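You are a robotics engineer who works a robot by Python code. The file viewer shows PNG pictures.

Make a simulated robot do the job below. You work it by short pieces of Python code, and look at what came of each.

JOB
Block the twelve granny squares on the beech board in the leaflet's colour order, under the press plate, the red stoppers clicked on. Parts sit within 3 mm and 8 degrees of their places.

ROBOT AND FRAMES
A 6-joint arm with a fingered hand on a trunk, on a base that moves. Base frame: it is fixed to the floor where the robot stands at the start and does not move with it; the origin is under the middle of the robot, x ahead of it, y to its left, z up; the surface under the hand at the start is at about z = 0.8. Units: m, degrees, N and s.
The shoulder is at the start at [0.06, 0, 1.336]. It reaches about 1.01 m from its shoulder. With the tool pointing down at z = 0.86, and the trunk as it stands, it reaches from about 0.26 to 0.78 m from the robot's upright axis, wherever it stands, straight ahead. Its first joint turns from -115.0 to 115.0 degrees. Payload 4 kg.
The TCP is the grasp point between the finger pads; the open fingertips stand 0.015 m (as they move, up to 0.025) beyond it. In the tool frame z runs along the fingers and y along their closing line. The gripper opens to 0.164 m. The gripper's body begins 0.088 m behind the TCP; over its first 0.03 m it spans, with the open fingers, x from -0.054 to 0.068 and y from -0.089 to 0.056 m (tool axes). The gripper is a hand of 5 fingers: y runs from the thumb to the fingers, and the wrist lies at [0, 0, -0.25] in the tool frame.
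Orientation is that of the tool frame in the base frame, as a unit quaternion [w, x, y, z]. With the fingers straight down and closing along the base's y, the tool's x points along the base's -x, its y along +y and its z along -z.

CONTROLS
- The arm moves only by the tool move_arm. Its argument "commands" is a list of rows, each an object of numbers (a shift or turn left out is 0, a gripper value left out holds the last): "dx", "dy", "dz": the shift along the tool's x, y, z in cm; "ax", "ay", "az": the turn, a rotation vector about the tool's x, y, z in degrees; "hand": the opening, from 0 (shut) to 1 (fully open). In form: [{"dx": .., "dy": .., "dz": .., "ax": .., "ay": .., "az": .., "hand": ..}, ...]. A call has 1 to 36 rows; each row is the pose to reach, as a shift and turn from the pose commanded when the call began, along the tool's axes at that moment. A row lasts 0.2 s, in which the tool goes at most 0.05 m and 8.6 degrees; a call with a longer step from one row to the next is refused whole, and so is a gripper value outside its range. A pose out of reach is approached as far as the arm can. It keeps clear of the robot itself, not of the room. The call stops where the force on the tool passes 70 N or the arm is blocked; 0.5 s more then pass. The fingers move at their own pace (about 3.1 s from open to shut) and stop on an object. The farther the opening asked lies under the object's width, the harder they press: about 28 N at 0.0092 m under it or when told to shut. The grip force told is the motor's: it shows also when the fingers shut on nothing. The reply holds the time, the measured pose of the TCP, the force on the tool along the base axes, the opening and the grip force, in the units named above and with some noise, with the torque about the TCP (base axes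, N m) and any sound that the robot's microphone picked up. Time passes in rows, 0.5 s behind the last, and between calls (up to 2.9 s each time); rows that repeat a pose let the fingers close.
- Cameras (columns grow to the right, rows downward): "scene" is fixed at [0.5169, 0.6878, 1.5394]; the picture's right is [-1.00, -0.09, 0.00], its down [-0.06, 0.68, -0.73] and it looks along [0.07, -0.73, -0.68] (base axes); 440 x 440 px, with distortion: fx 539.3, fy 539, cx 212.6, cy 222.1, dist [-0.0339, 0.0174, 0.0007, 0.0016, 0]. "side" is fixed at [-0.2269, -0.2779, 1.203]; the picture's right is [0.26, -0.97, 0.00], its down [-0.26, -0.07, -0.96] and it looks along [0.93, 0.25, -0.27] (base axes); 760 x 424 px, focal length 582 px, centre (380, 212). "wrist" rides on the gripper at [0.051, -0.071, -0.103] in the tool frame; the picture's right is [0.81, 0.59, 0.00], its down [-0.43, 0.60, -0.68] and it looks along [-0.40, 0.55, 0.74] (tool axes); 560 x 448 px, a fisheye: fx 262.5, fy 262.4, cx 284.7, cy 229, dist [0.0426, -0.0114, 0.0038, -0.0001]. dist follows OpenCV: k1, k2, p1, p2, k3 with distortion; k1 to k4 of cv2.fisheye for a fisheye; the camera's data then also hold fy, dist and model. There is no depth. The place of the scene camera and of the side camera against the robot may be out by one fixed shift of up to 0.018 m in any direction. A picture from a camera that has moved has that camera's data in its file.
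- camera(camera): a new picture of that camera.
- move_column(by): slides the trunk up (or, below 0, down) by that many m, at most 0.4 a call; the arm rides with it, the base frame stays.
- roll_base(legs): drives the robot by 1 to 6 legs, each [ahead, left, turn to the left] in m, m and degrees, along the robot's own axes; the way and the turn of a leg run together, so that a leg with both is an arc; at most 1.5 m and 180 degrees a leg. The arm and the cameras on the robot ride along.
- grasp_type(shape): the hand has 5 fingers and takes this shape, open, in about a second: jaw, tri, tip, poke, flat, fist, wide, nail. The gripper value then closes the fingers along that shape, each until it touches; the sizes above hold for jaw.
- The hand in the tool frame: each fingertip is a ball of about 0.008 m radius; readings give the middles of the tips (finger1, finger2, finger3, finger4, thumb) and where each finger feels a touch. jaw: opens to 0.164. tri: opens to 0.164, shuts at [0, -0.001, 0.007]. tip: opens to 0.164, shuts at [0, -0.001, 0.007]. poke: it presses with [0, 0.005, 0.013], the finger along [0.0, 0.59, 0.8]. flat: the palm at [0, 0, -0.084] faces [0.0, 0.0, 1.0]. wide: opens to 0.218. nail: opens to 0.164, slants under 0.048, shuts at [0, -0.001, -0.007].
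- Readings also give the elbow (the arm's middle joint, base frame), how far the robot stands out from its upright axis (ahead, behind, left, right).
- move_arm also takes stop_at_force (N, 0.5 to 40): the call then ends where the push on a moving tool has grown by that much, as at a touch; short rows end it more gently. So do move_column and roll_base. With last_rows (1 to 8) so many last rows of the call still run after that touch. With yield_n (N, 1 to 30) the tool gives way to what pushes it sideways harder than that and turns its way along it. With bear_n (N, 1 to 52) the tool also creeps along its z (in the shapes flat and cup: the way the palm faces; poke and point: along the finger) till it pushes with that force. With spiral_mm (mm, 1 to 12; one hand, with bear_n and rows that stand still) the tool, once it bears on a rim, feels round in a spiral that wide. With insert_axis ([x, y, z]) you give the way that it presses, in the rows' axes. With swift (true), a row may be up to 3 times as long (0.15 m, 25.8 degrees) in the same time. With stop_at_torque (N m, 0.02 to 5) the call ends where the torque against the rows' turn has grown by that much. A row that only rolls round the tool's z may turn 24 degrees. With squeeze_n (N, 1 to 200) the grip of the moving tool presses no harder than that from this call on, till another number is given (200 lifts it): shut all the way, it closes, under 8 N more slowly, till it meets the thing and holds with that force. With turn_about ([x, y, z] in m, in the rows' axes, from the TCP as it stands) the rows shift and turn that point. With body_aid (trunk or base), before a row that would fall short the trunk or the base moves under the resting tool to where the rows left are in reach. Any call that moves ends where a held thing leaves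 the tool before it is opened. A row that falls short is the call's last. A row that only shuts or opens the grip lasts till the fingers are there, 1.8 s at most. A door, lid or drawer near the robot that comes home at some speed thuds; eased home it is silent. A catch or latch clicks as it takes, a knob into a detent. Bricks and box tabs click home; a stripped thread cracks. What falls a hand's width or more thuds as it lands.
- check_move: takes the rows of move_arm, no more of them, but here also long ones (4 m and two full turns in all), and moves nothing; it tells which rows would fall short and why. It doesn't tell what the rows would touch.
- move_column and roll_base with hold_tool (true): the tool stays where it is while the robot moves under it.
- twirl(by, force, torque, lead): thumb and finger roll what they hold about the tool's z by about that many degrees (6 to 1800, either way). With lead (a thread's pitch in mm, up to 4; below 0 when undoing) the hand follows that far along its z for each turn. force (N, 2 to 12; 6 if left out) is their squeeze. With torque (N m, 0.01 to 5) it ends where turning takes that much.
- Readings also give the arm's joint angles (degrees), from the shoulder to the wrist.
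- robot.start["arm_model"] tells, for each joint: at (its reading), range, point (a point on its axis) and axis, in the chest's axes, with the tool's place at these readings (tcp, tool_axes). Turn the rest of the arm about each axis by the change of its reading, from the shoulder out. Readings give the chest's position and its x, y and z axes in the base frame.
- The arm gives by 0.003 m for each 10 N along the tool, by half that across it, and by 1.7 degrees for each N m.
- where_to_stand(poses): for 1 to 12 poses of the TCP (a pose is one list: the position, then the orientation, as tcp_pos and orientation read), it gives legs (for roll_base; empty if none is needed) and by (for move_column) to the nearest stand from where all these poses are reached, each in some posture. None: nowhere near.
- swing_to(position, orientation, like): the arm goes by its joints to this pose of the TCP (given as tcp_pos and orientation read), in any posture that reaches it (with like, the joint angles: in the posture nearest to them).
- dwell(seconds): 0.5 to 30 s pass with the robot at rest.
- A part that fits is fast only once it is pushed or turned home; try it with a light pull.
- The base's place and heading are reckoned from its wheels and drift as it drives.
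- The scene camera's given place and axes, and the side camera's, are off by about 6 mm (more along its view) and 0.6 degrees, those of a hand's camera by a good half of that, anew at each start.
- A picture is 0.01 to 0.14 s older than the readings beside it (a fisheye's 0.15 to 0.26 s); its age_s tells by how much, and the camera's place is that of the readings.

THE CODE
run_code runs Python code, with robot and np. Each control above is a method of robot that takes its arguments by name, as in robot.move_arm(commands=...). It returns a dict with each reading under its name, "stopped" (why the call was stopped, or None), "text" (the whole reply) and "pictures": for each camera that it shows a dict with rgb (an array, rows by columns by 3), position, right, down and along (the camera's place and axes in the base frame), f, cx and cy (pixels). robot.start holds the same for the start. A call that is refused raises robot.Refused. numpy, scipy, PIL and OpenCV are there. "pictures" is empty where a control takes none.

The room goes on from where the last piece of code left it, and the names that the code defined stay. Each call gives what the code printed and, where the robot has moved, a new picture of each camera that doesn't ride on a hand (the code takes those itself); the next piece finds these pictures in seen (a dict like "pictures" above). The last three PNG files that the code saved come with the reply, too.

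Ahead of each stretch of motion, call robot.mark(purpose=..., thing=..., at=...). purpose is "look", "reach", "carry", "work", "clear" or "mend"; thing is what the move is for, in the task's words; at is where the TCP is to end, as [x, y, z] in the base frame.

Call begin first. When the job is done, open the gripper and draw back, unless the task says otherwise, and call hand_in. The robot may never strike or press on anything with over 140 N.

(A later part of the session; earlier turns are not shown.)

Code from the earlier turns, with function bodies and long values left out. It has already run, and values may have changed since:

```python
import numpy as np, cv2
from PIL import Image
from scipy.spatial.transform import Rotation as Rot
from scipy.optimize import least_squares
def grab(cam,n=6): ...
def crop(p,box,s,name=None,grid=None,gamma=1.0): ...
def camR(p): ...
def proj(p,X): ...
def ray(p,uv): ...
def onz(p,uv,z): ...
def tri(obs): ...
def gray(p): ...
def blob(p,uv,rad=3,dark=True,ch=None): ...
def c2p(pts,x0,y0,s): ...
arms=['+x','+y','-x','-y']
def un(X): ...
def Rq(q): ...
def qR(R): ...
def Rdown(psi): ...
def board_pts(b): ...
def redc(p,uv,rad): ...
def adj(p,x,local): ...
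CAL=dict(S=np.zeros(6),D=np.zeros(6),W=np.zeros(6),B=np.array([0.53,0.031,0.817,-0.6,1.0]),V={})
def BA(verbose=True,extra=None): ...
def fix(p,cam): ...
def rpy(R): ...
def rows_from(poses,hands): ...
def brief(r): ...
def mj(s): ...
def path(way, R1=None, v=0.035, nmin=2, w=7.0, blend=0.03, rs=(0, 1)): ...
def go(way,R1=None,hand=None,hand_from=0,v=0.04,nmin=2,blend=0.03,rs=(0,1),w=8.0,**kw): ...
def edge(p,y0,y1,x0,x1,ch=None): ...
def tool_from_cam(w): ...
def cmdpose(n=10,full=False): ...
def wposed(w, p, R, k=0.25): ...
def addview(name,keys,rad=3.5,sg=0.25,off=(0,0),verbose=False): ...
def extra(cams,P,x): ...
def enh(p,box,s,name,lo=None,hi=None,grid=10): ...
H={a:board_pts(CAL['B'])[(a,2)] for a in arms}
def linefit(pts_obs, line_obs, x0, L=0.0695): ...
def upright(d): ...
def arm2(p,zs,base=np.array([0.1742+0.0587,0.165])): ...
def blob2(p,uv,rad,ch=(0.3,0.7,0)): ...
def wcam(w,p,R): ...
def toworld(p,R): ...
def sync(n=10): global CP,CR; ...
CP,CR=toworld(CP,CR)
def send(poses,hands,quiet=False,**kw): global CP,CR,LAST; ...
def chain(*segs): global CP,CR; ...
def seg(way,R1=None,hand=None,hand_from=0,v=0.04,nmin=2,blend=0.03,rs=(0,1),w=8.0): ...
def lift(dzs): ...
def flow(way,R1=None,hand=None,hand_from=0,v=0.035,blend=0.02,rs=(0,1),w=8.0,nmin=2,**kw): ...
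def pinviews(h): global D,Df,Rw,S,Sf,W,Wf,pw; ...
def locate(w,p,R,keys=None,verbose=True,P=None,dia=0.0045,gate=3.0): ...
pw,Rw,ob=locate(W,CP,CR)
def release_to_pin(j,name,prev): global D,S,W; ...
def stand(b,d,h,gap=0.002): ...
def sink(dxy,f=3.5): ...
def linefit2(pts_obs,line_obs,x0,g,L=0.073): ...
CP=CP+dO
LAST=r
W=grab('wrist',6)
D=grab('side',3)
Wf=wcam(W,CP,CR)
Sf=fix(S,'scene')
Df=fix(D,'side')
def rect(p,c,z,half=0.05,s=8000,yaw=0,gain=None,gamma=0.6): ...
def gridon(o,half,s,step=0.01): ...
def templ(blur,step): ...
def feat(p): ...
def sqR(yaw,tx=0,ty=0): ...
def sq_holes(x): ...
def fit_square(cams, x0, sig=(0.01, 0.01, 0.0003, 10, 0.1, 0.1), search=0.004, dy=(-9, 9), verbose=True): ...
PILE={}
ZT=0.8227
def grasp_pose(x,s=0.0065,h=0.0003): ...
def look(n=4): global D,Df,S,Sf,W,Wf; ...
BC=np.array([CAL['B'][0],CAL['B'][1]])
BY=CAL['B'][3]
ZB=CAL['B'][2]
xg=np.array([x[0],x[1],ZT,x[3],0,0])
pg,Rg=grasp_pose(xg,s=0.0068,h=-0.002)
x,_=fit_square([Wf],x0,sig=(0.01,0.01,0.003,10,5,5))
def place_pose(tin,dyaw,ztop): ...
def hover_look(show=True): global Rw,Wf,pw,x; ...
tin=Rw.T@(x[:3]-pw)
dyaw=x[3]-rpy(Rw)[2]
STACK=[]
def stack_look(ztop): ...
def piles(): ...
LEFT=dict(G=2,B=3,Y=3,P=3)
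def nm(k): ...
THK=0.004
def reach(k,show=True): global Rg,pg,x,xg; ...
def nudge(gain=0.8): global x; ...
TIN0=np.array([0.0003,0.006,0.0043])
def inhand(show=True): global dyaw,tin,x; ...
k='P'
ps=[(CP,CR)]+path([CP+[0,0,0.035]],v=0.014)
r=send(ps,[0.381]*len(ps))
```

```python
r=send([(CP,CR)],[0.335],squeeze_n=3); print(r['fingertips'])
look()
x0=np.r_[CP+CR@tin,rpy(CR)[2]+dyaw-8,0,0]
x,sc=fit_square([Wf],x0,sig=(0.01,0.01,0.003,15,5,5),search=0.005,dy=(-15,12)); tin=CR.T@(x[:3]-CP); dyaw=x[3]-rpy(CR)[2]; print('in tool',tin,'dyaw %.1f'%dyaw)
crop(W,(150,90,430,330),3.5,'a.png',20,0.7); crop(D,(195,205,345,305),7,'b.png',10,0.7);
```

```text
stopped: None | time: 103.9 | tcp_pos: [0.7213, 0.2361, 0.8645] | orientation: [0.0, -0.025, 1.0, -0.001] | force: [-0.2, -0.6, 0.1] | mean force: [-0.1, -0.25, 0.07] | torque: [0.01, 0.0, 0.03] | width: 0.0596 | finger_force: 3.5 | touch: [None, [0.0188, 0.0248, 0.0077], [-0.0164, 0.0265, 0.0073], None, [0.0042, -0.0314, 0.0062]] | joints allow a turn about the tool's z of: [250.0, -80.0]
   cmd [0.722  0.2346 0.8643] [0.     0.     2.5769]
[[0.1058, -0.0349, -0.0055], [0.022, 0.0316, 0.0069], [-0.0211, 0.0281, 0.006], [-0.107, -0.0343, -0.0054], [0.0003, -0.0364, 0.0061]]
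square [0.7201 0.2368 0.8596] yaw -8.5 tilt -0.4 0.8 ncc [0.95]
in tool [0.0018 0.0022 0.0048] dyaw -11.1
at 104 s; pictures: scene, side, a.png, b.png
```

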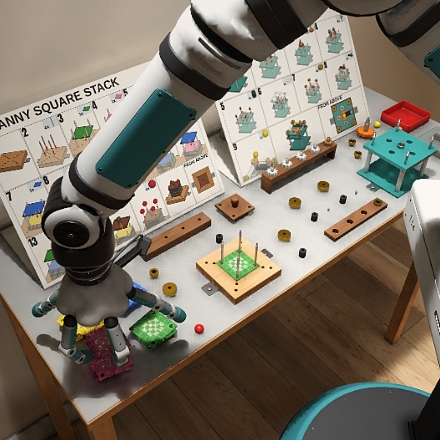

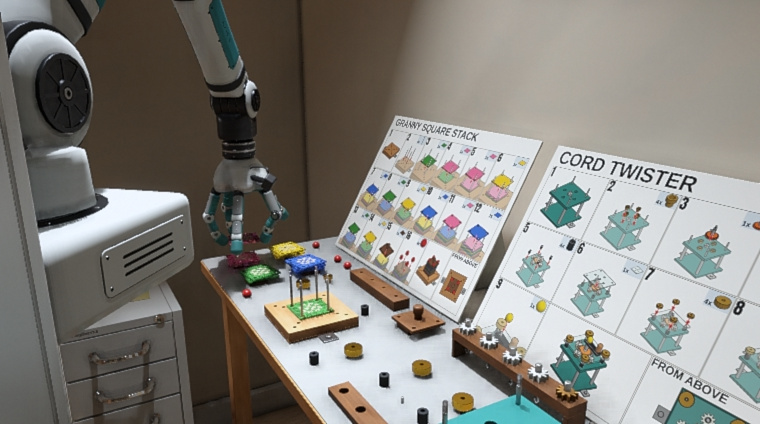

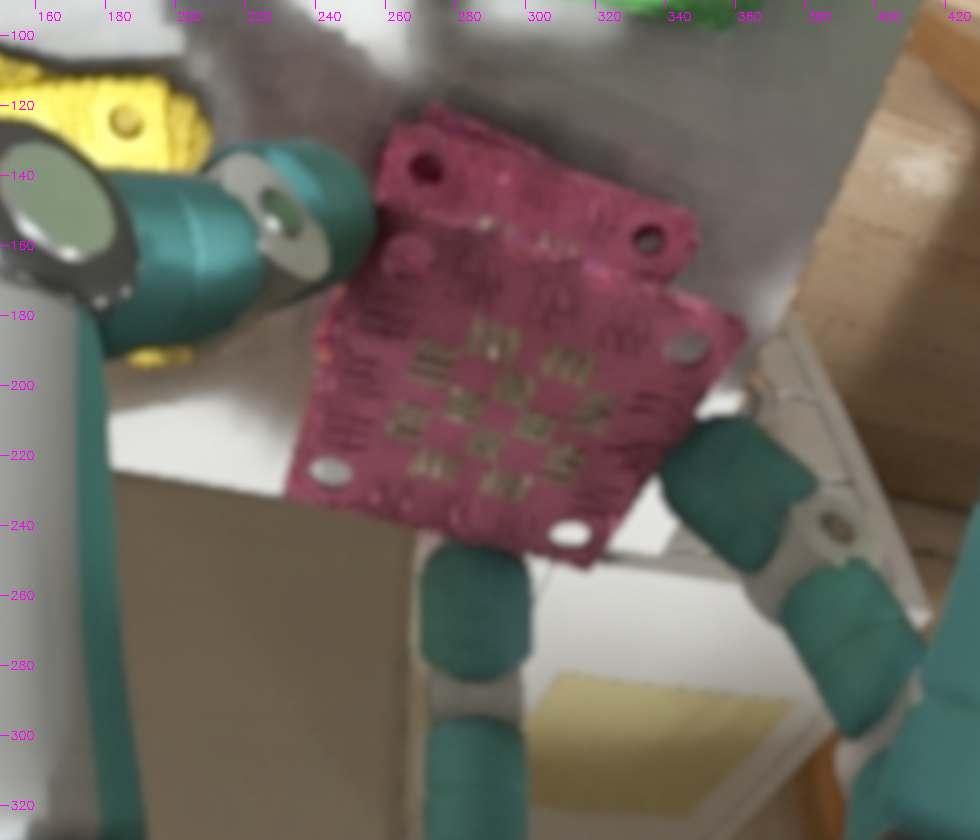

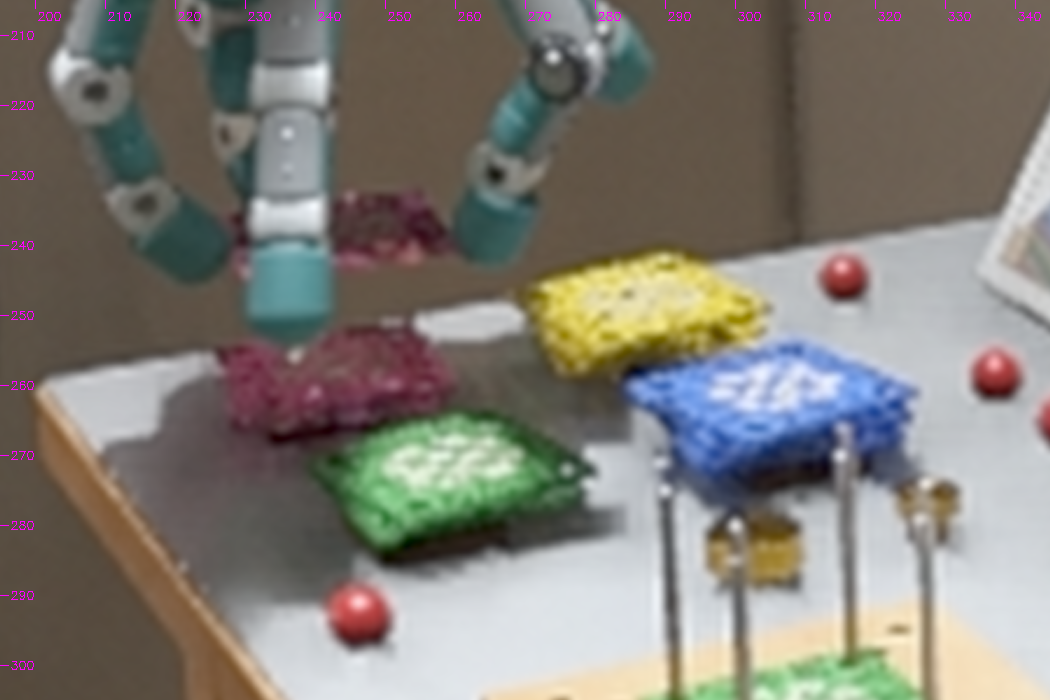

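```python
def hover_look(show=True):
    global x,pw,Rw,Wf,tin,dyaw
    look(5)
    pw,Rw,ob=locate(W,CP,CR,keys=[(a,i) for a in arms for i in (0,1)]); Wf=wcam(W,pw,Rw)
    x0=np.r_[pw+Rw@tin,rpy(Rw)[2]+dyaw,0,0]
    x,sc=fit_square([Wf],x0,sig=(0.01,0.01,0.002,15,4,4),search=0.004,dy=(-12,9))
    x2,sc2=fit_square([Wf,Sf],x,sig=(0.01,0.01,0.003,10,5,5),search=0)
    if sc2[1]>0.75: x=x2
    tin=Rw.T@(x[:3]-pw); dyaw=x[3]-rpy(Rw)[2]
    print('in tool',tin,'dyaw %.1f'%dyaw,'off centre mm',(x[:2]-BC)*1000,'yaw off %.2f'%(x[3]-BY))
    if show:
        box=(190,70,400,290); o=crop(W,box,4,None,20,0.7)
        for X in list(sq_holes(x)):
            q=(proj(Wf,X)[0]-box[:2])*4; cv2.drawMarker(o,(int(q[0]),int(q[1])),(255,255,0),0,10,1)
        for a in arms:
            for z in (0,0.0604):
                q=(proj(Wf,H[a]+[0,0,z])[0]-box[:2])*4; cv2.drawMarker(o,(int(q[0]),int(q[1])),(0,255,255),1,8,1)
        Image.fromarray(o).save('a.png')
    return sc[0]
def carry_path(p1,R1):
    return path([[*CP[:2],max(CP[2]+0.03,0.875)],[*(p1[:2]+0.5*(CP[:2]-p1[:2])),0.914],[*p1[:2],0.914],p1],R1,v=0.04,blend=0.02,rs=(0.1,0.85))
p1,R1=place_pose(tin,dyaw,0.890)
ps=carry_path(p1,R1); r=send(ps,[None]*len(ps)); print(r['fingertips'])
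hover_look()
```

```text
stopped: None | time: 107.3 | tcp_pos: [0.5334, 0.029, 0.8953] | orientation: [-0.001, -0.089, 0.996, -0.002] | force: [0.6, 0.5, 0.3] | torque: [-0.03, 0.02, 0.01] | width: 0.0596 | finger_force: 3.2 | touch: [None, [0.019, 0.0255, 0.0072], [-0.0165, 0.0242, 0.0057], None, [0.003, -0.0327, 0.0065]] | joints allow a turn about the tool's z of: [290.0, -50.0]
   cmd [0.5345 0.0292 0.8948] [ 0.      0.     10.0501]
[[0.1015, -0.0329, -0.0019], [0.0234, 0.03, 0.0066], [-0.0211, 0.0281, 0.006], [-0.1017, -0.0325, -0.002], [0.0003, -0.0364, 0.0061]]
locate: too few
square [0.5325 0.0314 0.8892] yaw -1.1 tilt 0.7 -0.2 ncc [0.96]
square [0.5318 0.0302 0.8909] yaw -1.1 tilt -0.4 0.4 ncc [0.95, 0.58]
in tool [0.0016 0.0025 0.0056] dyaw -11.2 off centre mm [0.1609 0.2976] yaw off -0.08
at 107 s; pictures: scene, side, a.png
```

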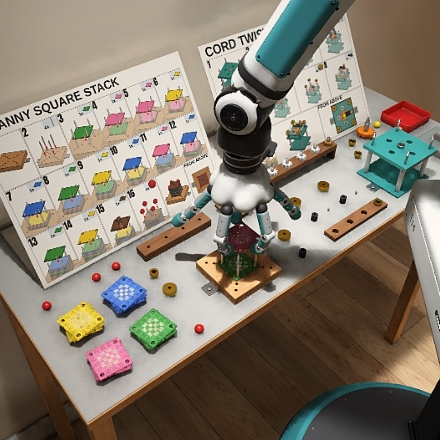

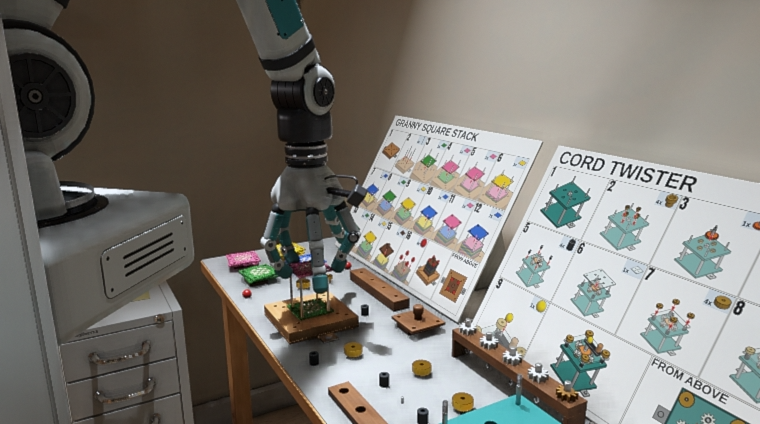

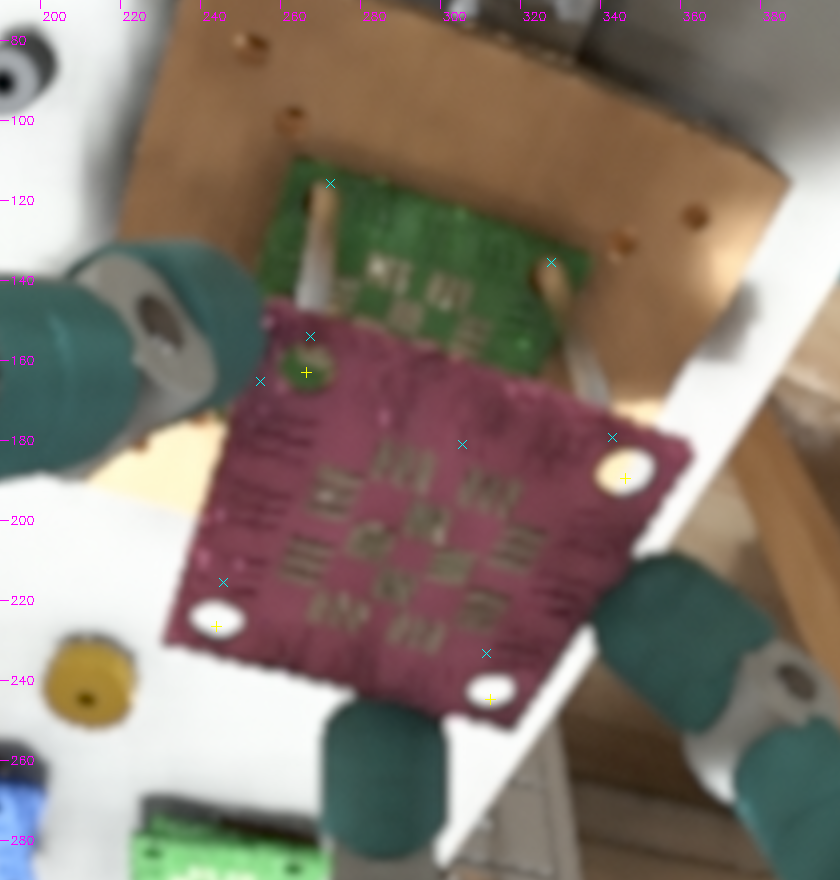

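```python
def locate(w,p,R,keys=None,verbose=True,P=None,dia=0.0048,gate=3.0):
    P=P or board_pts(CAL['B']); c=wcam(w,p,R); ob=[]
    for k in (keys or P):
        u=proj(c,P[k])[0]; rad=262*dia/2/np.linalg.norm(P[k]-c['position'])
        b,a,q=blob2(w,u,rad,ch=(0,0.6,0.4))
        if b is not None and a>0.1 and q<0.2 and np.linalg.norm(b-u)<gate: ob.append((k,b))
    while True:
        if len(ob)<3:
            print('locate: too few'); return p,R,ob
        def f(x):
            c=wcam(w,p+x[:3],Rot.from_rotvec(x[3:]).as_matrix()@R)
            return np.r_[((proj(c,[P[k] for k,b in ob])-np.array([b for k,b in ob]))/0.4).ravel(),x[:3]/np.array([0.0012,0.0012,0.0006]),x[3:]/np.radians([0.1,0.1,0.15])]
        s=least_squares(f,np.zeros(6),x_scale=0.001,loss='soft_l1'); x=s.x
        e=np.linalg.norm(s.fun[:-6].reshape(-1,2),axis=1)*0.4
        if e.max()>1.0: ob.pop(int(np.argmax(e)))
        else: break
    if verbose: print('locate n',len(ob),'dp mm',np.round(x[:3]*1000,1),'rot',np.round(np.degrees(x[3:]),2),'rms px %.2f'%(np.std(s.fun[:-6])*0.4))
    return p+x[:3],Rot.from_rotvec(x[3:]).as_matrix()@R,ob
hover_look(False)
def thread(k):
    global x
    t0,d0=tin.copy(),dyaw
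    p1,R1=place_pose(tin,dyaw,0.890); p1[:2]-=0.6*(pw-CP)[:2]; p1[2]=CP[2]
    big=np.linalg.norm(p1-CP)>0.002 or abs(rpy(R1)[2]-rpy(CR)[2])>3
    ps=(path([p1],R1,nmin=2) if big else [])+[(p1+[0,0,-dz],R1) for dz in (0.001,0.004,0.009,0.014,0.019)]
    r=send(ps,[None]*len(ps),quiet=True); print('threaded: force',r['force'],'grip',r['finger_force'])
    look(3)
    x,sc=fit_square([Wf],np.r_[CP+CR@t0,rpy(CR)[2]+d0,0,0],sig=(0.01,0.01,0.003,15,6,6),search=0.002,dy=(-3,3))
    t1=CR.T@(x[:3]-CP); crop(W,(190,70,400,290),4,'a.png',20,0.7)
    assert sc[0]>0.8 and np.linalg.norm(t1-t0)<0.0028 and max(abs(x[4:]))<4.5,('shifted',t1-t0)
    n=len(STACK); top=ZB+THK*n
    zrel=max(0.8365,top+THK+0.002+t1[2])
    if zrel<CP[2]-0.001:
        r=go([[*CP[:2],zrel]],v=0.016,quiet=True); print('down: force',r['force'],'grip',r['finger_force'],'z',CP[2])
    robot.mark(purpose='clear',thing=nm(k),at=[float(CP[0]),float(CP[1]),0.922])
    r=send([(CP,CR)],[0.45],quiet=True); LEFT[k]-=1
    look(); STACK.append(stack_look(top+THK)); piles()
    crop(W,(190,70,400,290),4,'b.png',20,0.7)
thread('P')
```

```text
locate n 3 dp mm [ 0.2 -0.5  0.2] rot [-0.   -0.   -0.02] rms px 0.30
square [0.5328 0.0309 0.8893] yaw -1.2 tilt 0.7 -0.2 ncc [0.96]
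square [0.5321 0.03   0.8907] yaw -1.1 tilt -0.4 0.3 ncc [0.95, 0.51]
in tool [0.0016 0.0025 0.0056] dyaw -11.2 off centre mm [ 0.407  -0.2007] yaw off -0.11
threaded: force [0.2, -1.4, 0.2] grip 3.4
square [0.532  0.0314 0.8702] yaw -0.5 tilt 0.2 -0.4 ncc [0.95]
down: force [-0.7, 0.0, -0.1] grip 2.9 z 0.8365
square [0.5314 0.0314 0.827 ] yaw -1.0 tilt 2.0 0.1 ncc [0.27, 0.38]
  stack: off mm [-1.   0.3] yaw off 0.1 top over board 7.4 mm
G 2 [0.6633 0.1777 0.8187] yaw 9.7 [0.96]
B 3 [0.7244 0.1136 0.8227] yaw 12.8 [0.96]
Y 3 [0.7827 0.1769 0.8227] yaw 8.2 [0.89]
P 2 [0.7218 0.2409 0.8187] yaw -6.6 [0.94]
at 111 s; pictures: scene, side, a.png, b.png
```

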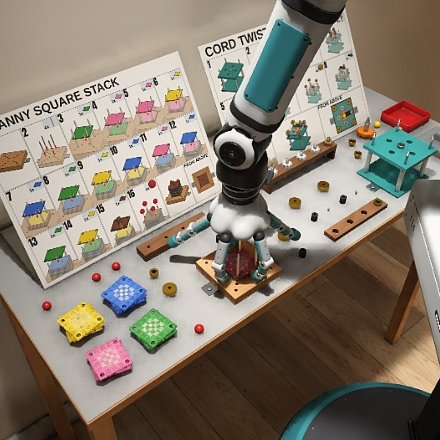

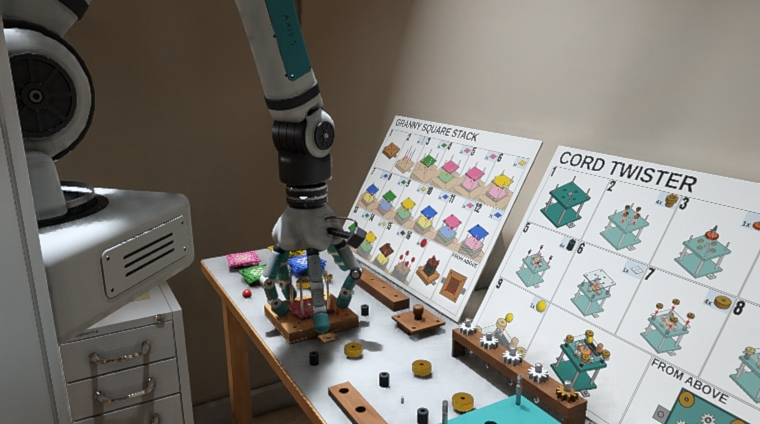

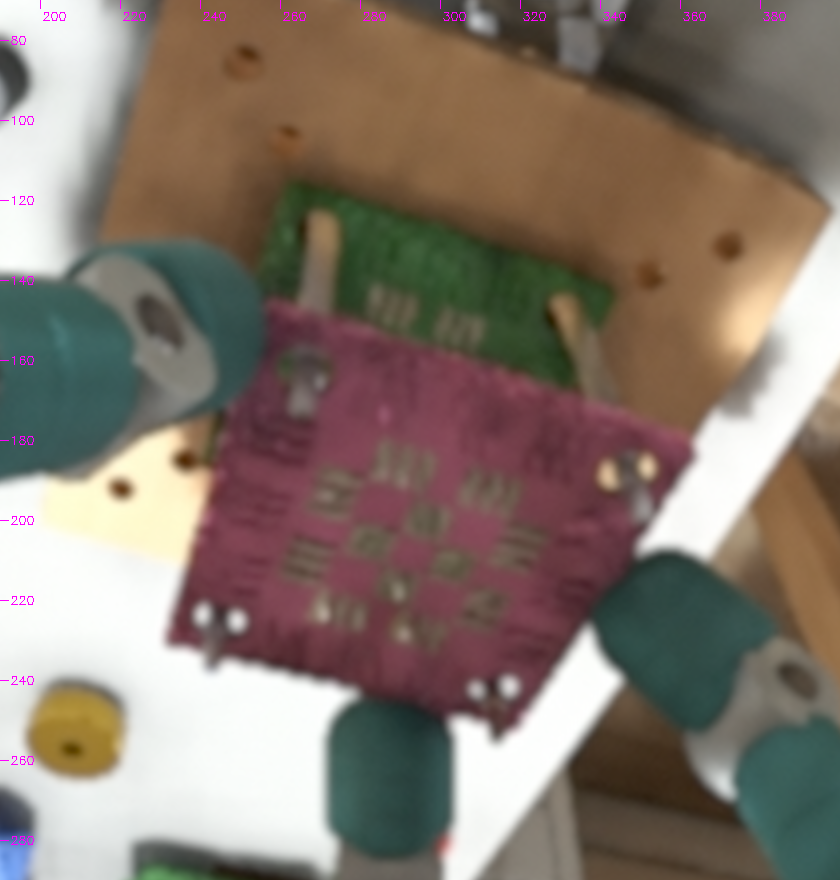

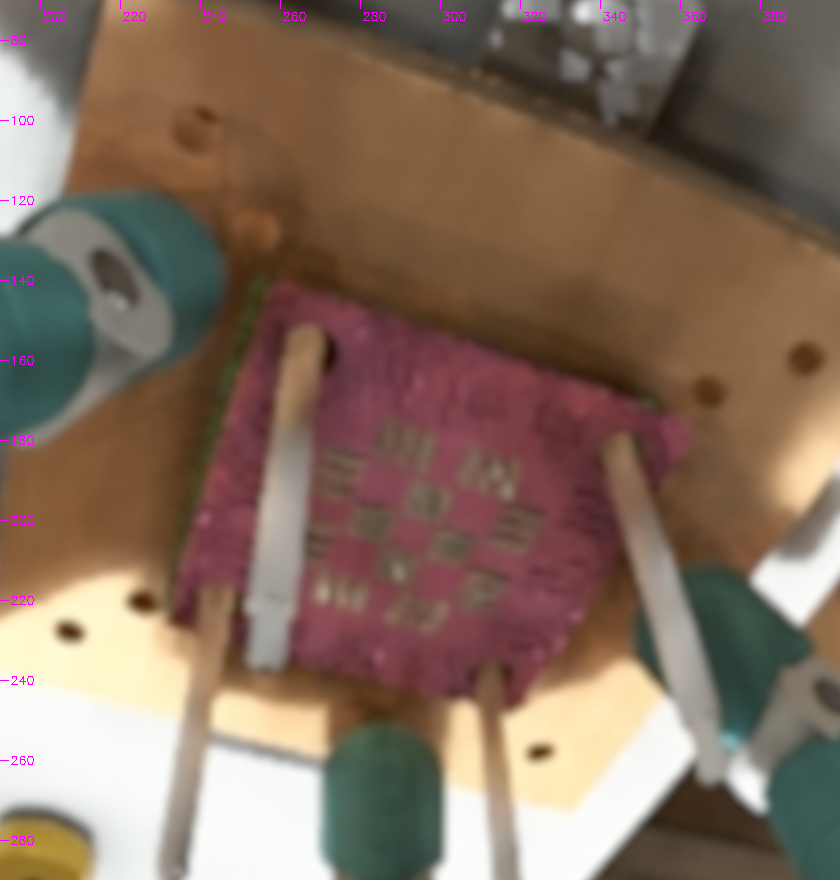

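```python
TIN0=np.array([0.0017,0.0022,0.0040]); DY0=-11.0
ZOFF=dict(P=0.002,G=0.0008,B=0.001,Y=0.002); XYOFF=dict(P=np.array([-0.0006,-0.0004]),G=np.zeros(2),B=np.zeros(2),Y=np.zeros(2))
def grasp_pose(x,k):
    R=Rdown(x[3]-DY0); return x[:3]-R@TIN0+[*XYOFF[k],ZOFF[k]],R
def at_pile(show=True):
    global x
    look()
    x,sc=fit_square([Wf],xg+[0,0,ZOFF[k],0,0,0],sig=(0.01,0.01,0.003,10,0.5,0.5),search=0.003); t=CR.T@(x[:3]-CP)
    print('in tool',t,'err mm',np.round((t-TIN0)*1000,1),'dyaw %.1f'%(x[3]-rpy(CR)[2]),'reading-cmd',np.round((np.array(LAST['tcp_pos'])-CP)*1000,1))
    if show: crop(W,(150,90,430,330),3.2,'b.png',20,0.7)
    return t-TIN0,sc[0]
def reach(kk,show=True):
    global xg,pg,Rg,k
    k=kk
    xg=PILE[k].copy(); xg[2]=ZT-THK*(3-LEFT[k]); xg[4:]=0
    pg,Rg=grasp_pose(xg,k)
    zc=max(0.922,CP[2]+0.03)
    ps=path([[*CP[:2],zc],[*(CP[:2]+0.45*(pg[:2]-CP[:2])),zc-0.004],pg+[0,0,0.05],pg],Rg,v=0.04,blend=0.022,rs=(0.22,0.8))
    robot.mark(purpose='reach',thing=nm(k),at=[float(v) for v in pg])
    r=send(ps,[0.45]*len(ps),quiet=True); print(nm(k),'force',r['force'],r['stopped'])
    e=at_pile(show)
    xs,sc=fit_square([Sf,Df],[*BC,ZB+THK*len(STACK),BY,0,0],sig=(0.01,0.01,0.004,10,3,3),search=0.002,dy=(-3,3),verbose=False)
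    print('stack',len(STACK),'off mm',np.round((xs[:2]-BC)*1000,1),'yaw off %.1f'%(xs[3]-BY),'top over board %.1f'%((xs[2]-ZB)*1000),'tilt',np.round(xs[4:],1),sc); STACK[-1]=xs
    if show: crop(D,(260,255,365,345),8,'c.png',10,0.8)
    return e
reach('P')
```

```text
second pink granny square force [-0.5, 0.1, 0.7] None
square [0.722  0.2401 0.8194] yaw -6.7 tilt 0.1 0.4 ncc [0.95]
in tool [0.001  0.0018 0.0053] err mm [-0.7 -0.4  1.3] dyaw -11.1 reading-cmd [-0.9  0.9  0.1]
stack 2 off mm [-0.5  0.4] yaw off 1.1 top over board 7.6 tilt [ 0.3 -1.3] [0.83, 0.64]
at 115 s; pictures: scene, side, b.png, c.png
```

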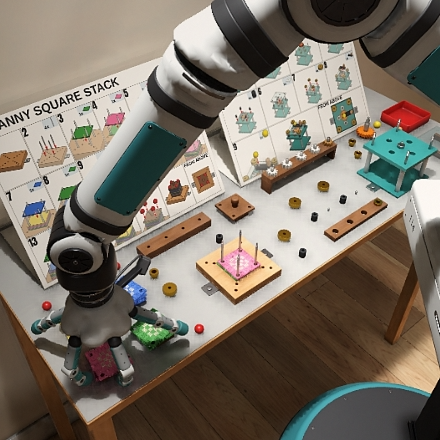

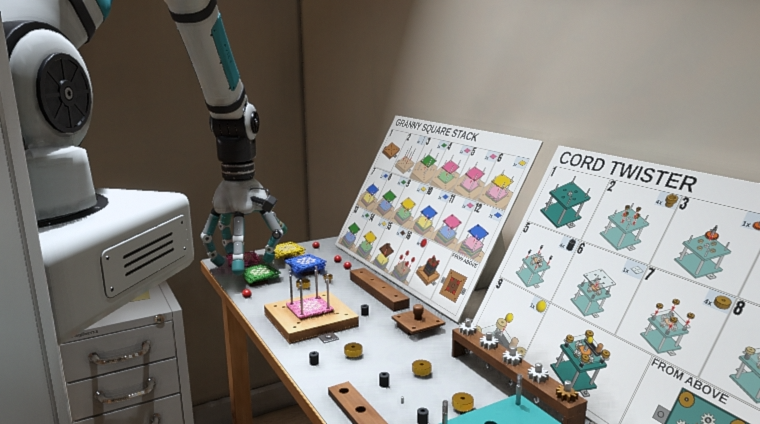

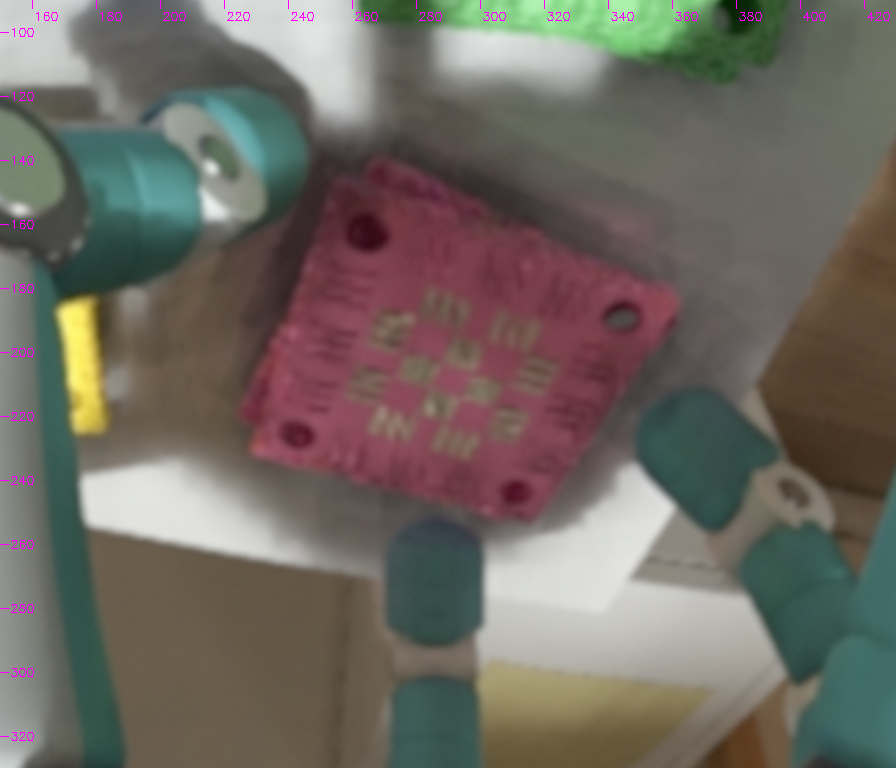

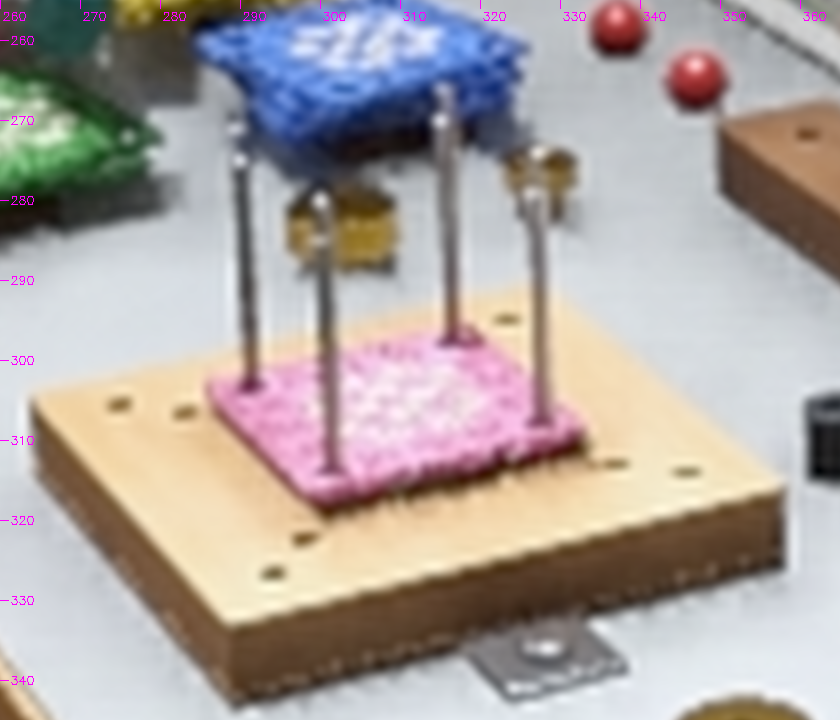

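```python
def settle(e):
    for it in range(2):
        if abs(e[2]+0.0001)<=0.0008 and np.linalg.norm(e[:2])<=0.0015: break
        d=e.copy(); d[2]+=0.0003*np.sign(d[2])
        r=send([(CP+CR@d,CR)],[None],quiet=True); e,sc=at_pile(False); assert sc>0.8
    return e
def inhand(show=True):
    global x,tin,dyaw
    look()
    x0=np.r_[CP+CR@TIN0,rpy(CR)[2]+DY0,0,0]
    x,sc=fit_square([Wf],x0,sig=(0.01,0.01,0.003,15,5,5),dy=(-15,12)); tin=CR.T@(x[:3]-CP); dyaw=x[3]-rpy(CR)[2]; print('in tool',tin,'dyaw %.1f'%dyaw)
    if show: crop(W,(150,90,430,330),3.2,'a.png',20,0.7); crop(D,(195,205,345,305),6,'b.png',10,0.7)
    return sc[0]
def take():
    robot.mark(purpose='carry',thing=nm(k)+' onto the pins',at=[float(BC[0]),float(BC[1]),float(max(0.8365,ZB+THK*(len(STACK)+1)+0.0065))])
    r=send([(CP,CR)],[0.335],squeeze_n=3,quiet=True); print('grip',r['finger_force'],r['width'],r.get('touch'))
    assert r['finger_force']>1.5
    r=go([CP+[0,0,0.03]],v=0.016,quiet=True); print('lifted',r['finger_force'],r['width'],r.get('touch'),r['stopped'])
    return inhand()
e=settle(CR.T@(x[:3]-CP)-TIN0)
take()
```

```text
square [0.7221 0.2397 0.8181] yaw -6.6 tilt -0.0 0.1 ncc [0.95]
in tool [0.0016 0.0018 0.0051] err mm [-0.1 -0.4  1.1] dyaw -11.0 reading-cmd [-1.   2.7  0.1]
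square [0.722  0.2399 0.8183] yaw -6.4 tilt 0.5 0.1 ncc [0.96]
in tool [0.0017 0.0024 0.0035] err mm [ 0.   0.2 -0.5] dyaw -10.9 reading-cmd [-0.3  1.1 -1.2]
grip 3.0 0.0593 [None, [0.0181, 0.0252, 0.0063], [-0.0149, 0.0247, 0.0055], None, [0.0027, -0.0324, 0.0054]]
lifted 2.5 0.0591 [None, [0.0185, 0.0251, 0.006], [-0.0158, 0.025, 0.0066], None, [0.0031, -0.0316, 0.0048]] None
square [0.7211 0.2386 0.8504] yaw -8.1 tilt 0.7 0.3 ncc [0.96]
in tool [0.0027 0.0012 0.0014] dyaw -12.5
at 118 s; pictures: scene, side, a.png, b.png
```

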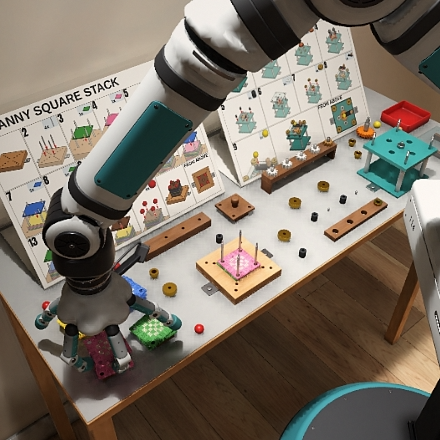

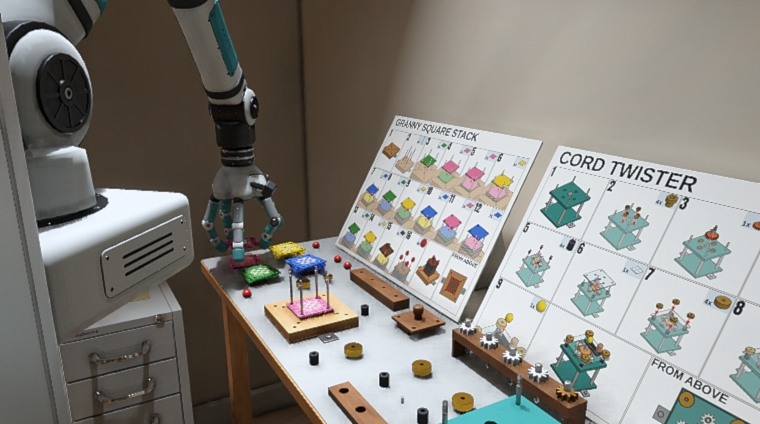

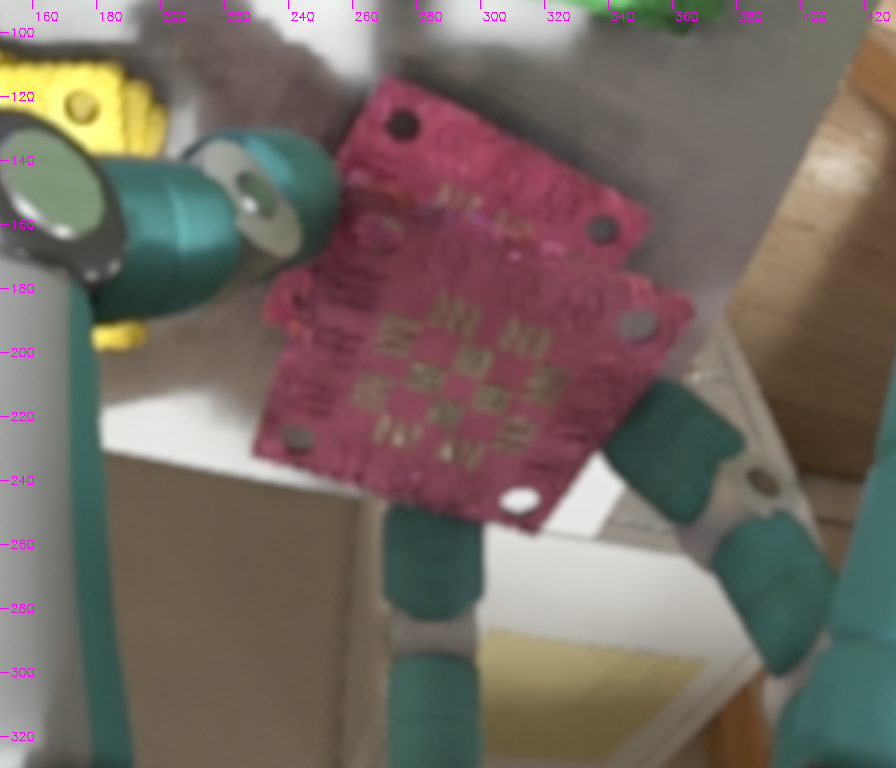

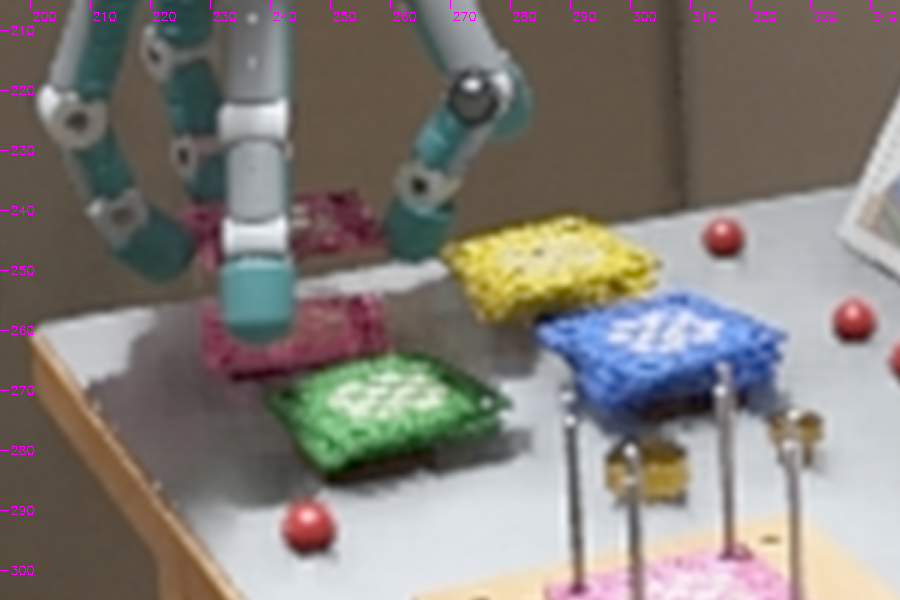

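```python
import inspect
print(CP,rpy(CR),tin,dyaw,STACK,LEFT,PILE,ZOFF)
```

```text
[0.7239 0.2377 0.8518] [0.     0.     4.4403] [0.0027 0.0012 0.0014] -12.503285023464862 [array([ 0.5338,  0.0314,  0.8231, -0.3593,  0.5355, -0.3815]), array([ 0.5319,  0.0315,  0.8272,  0.0246,  0.3428, -1.2503])] {'G': 2, 'B': 3, 'Y': 3, 'P': 2} {'G': array([ 0.6633,  0.1777,  0.8187,  9.7068,  0.0034, -0.0033]), 'B': array([ 0.7244,  0.1136,  0.8227, 12.7725,  0.0067, -0.0025]), 'Y': array([0.7827, 0.1769, 0.8227, 8.1693, 0.0205, 0.0037]), 'P': array([ 0.7218,  0.2409,  0.8187, -6.5597,  0.0059,  0.0006])} {'P': 0.002, 'G': 0.0008, 'B': 0.001, 'Y': 0.002}
at 118 s; pictures: none, as the robot has not moved
```

```python
p1,R1=place_pose(tin,dyaw,0.890); ps=carry_path(p1,R1); r=send(ps,[None]*len(ps),quiet=True); print(r['force'],r['finger_force'],r['stopped'])
print(hover_look())
```

```text
[-0.1, 0.4, 0.0] 3.6 None
locate: too few
square [0.5317 0.0308 0.8901] yaw -0.6 tilt 1.2 -1.8 ncc [0.96]
square [0.5315 0.0302 0.8909] yaw -0.7 tilt 0.4 -2.0 ncc [0.96, 0.61]
in tool [0.0034 0.001  0.0013] dyaw -12.0 off centre mm [-0.649 -0.316] yaw off 0.49
0.96
at 121 s; pictures: scene, side, a.png
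```

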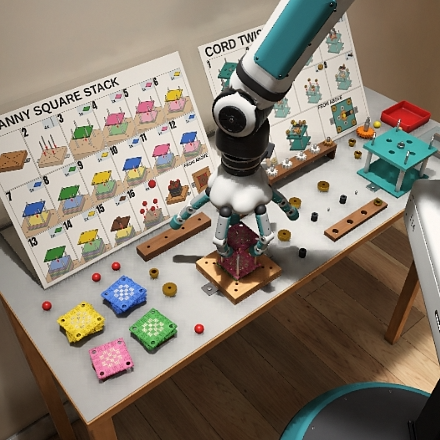

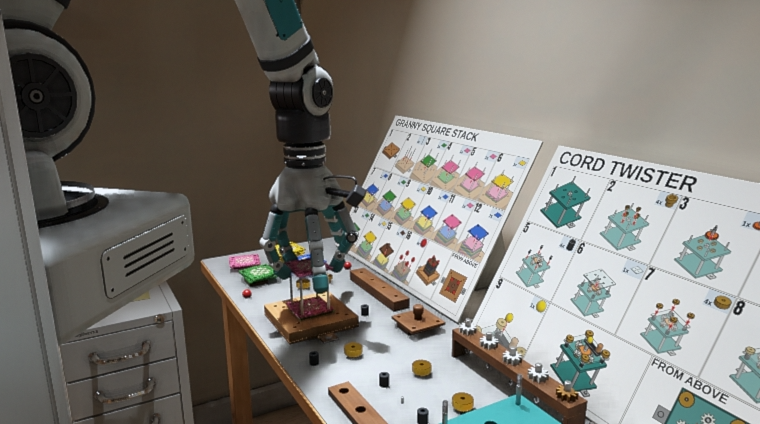

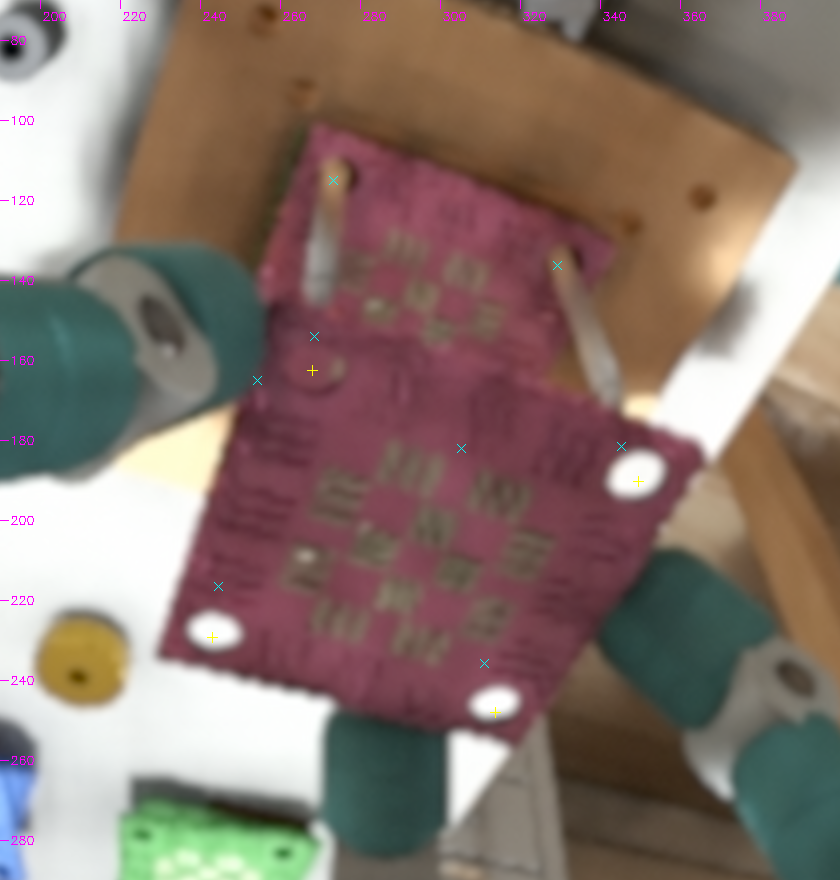

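```python
thread('P')
```

```text
threaded: force [0.0, 0.7, 0.0] grip 2.3
square [0.5324 0.0312 0.8711] yaw -1.2 tilt 1.4 -2.0 ncc [0.96]
down: force [-0.5, -0.2, -0.8] grip 3.2 z 0.8365
square [0.5326 0.0307 0.8323] yaw -3.2 tilt 0.8 0.4 ncc [0.3, 0.3]
  stack: off mm [ 0.2 -0.4] yaw off -2.1 top over board 12.7 mm
G 2 [0.6633 0.1777 0.8187] yaw 9.7 [0.96]
B 3 [0.7244 0.1136 0.8227] yaw 12.8 [0.96]
Y 3 [0.7827 0.1769 0.8227] yaw 8.2 [0.89]
P 1 [0.7198 0.2375 0.8147] yaw -14.3 [0.95]
at 126 s; pictures: scene, side, a.png, b.png
```

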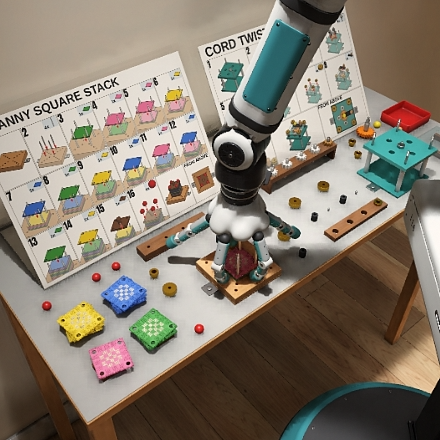

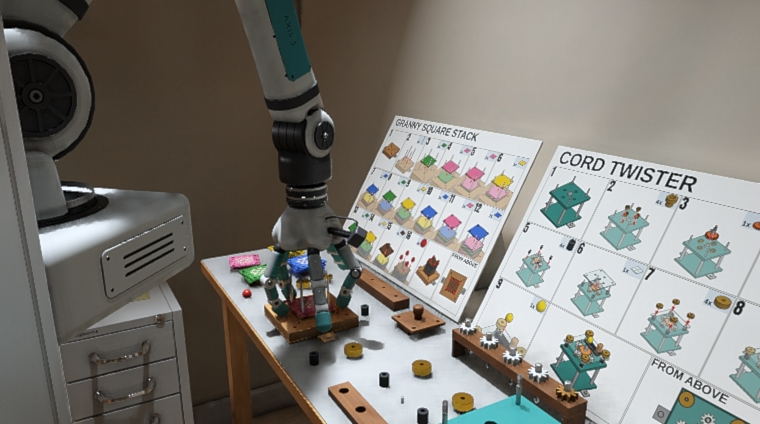

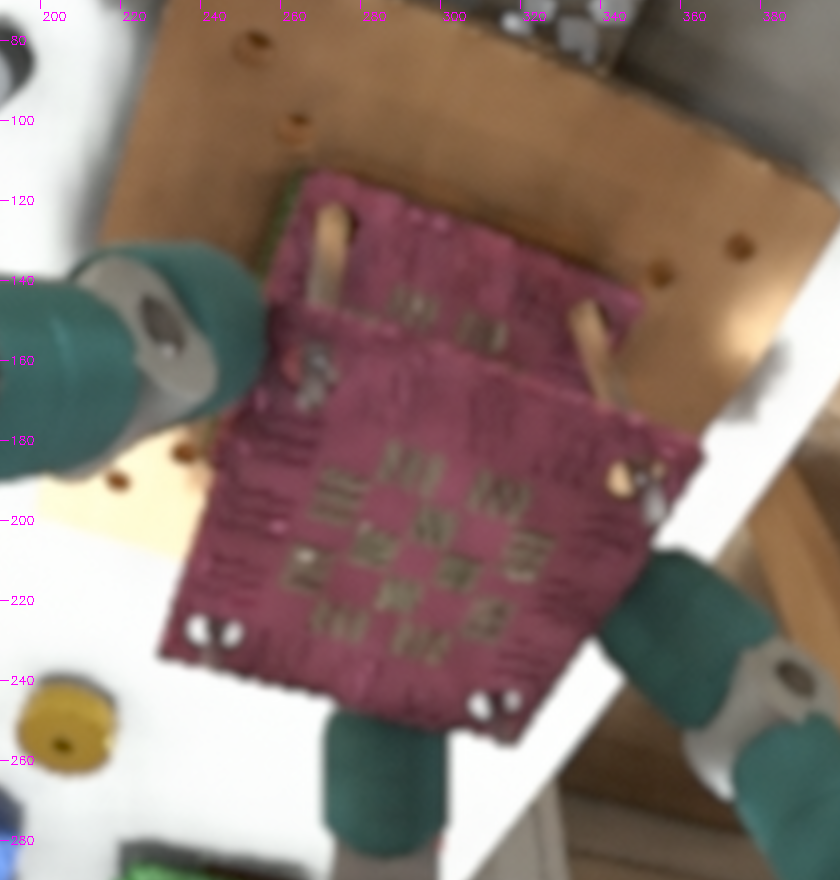

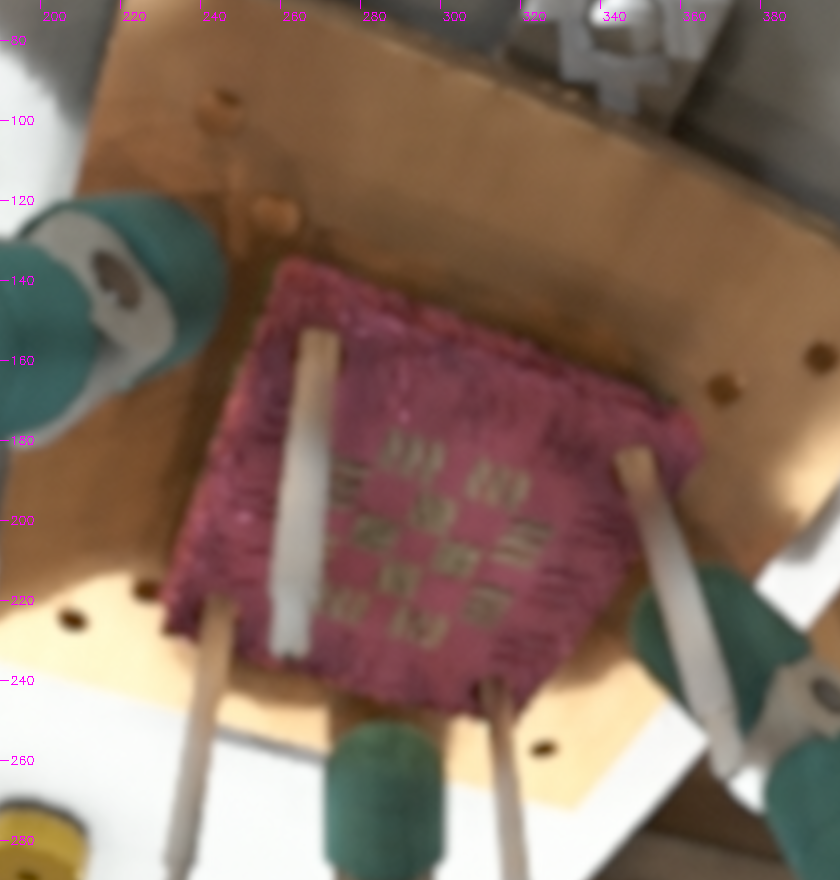

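```python
ZOFF['Y']=0.0012; ZOFF['P']=0.0008
e,sc=reach('Y')
```

```text
first yellow granny square force [0.2, -0.4, -0.1] None
square [0.783  0.1771 0.8199] yaw 7.9 tilt 0.4 0.1 ncc [0.96]
in tool [0.0013 0.0022 0.008 ] err mm [-0.4  0.   4. ] dyaw -11.3 reading-cmd [-0.3  1.1 -1.2]
stack 3 off mm [ 0.5 -0.1] yaw off 1.3 top over board 11.6 tilt [ 0.6 -1.1] [0.84, 0.63]
at 129 s; pictures: scene, side, b.png, c.png
```

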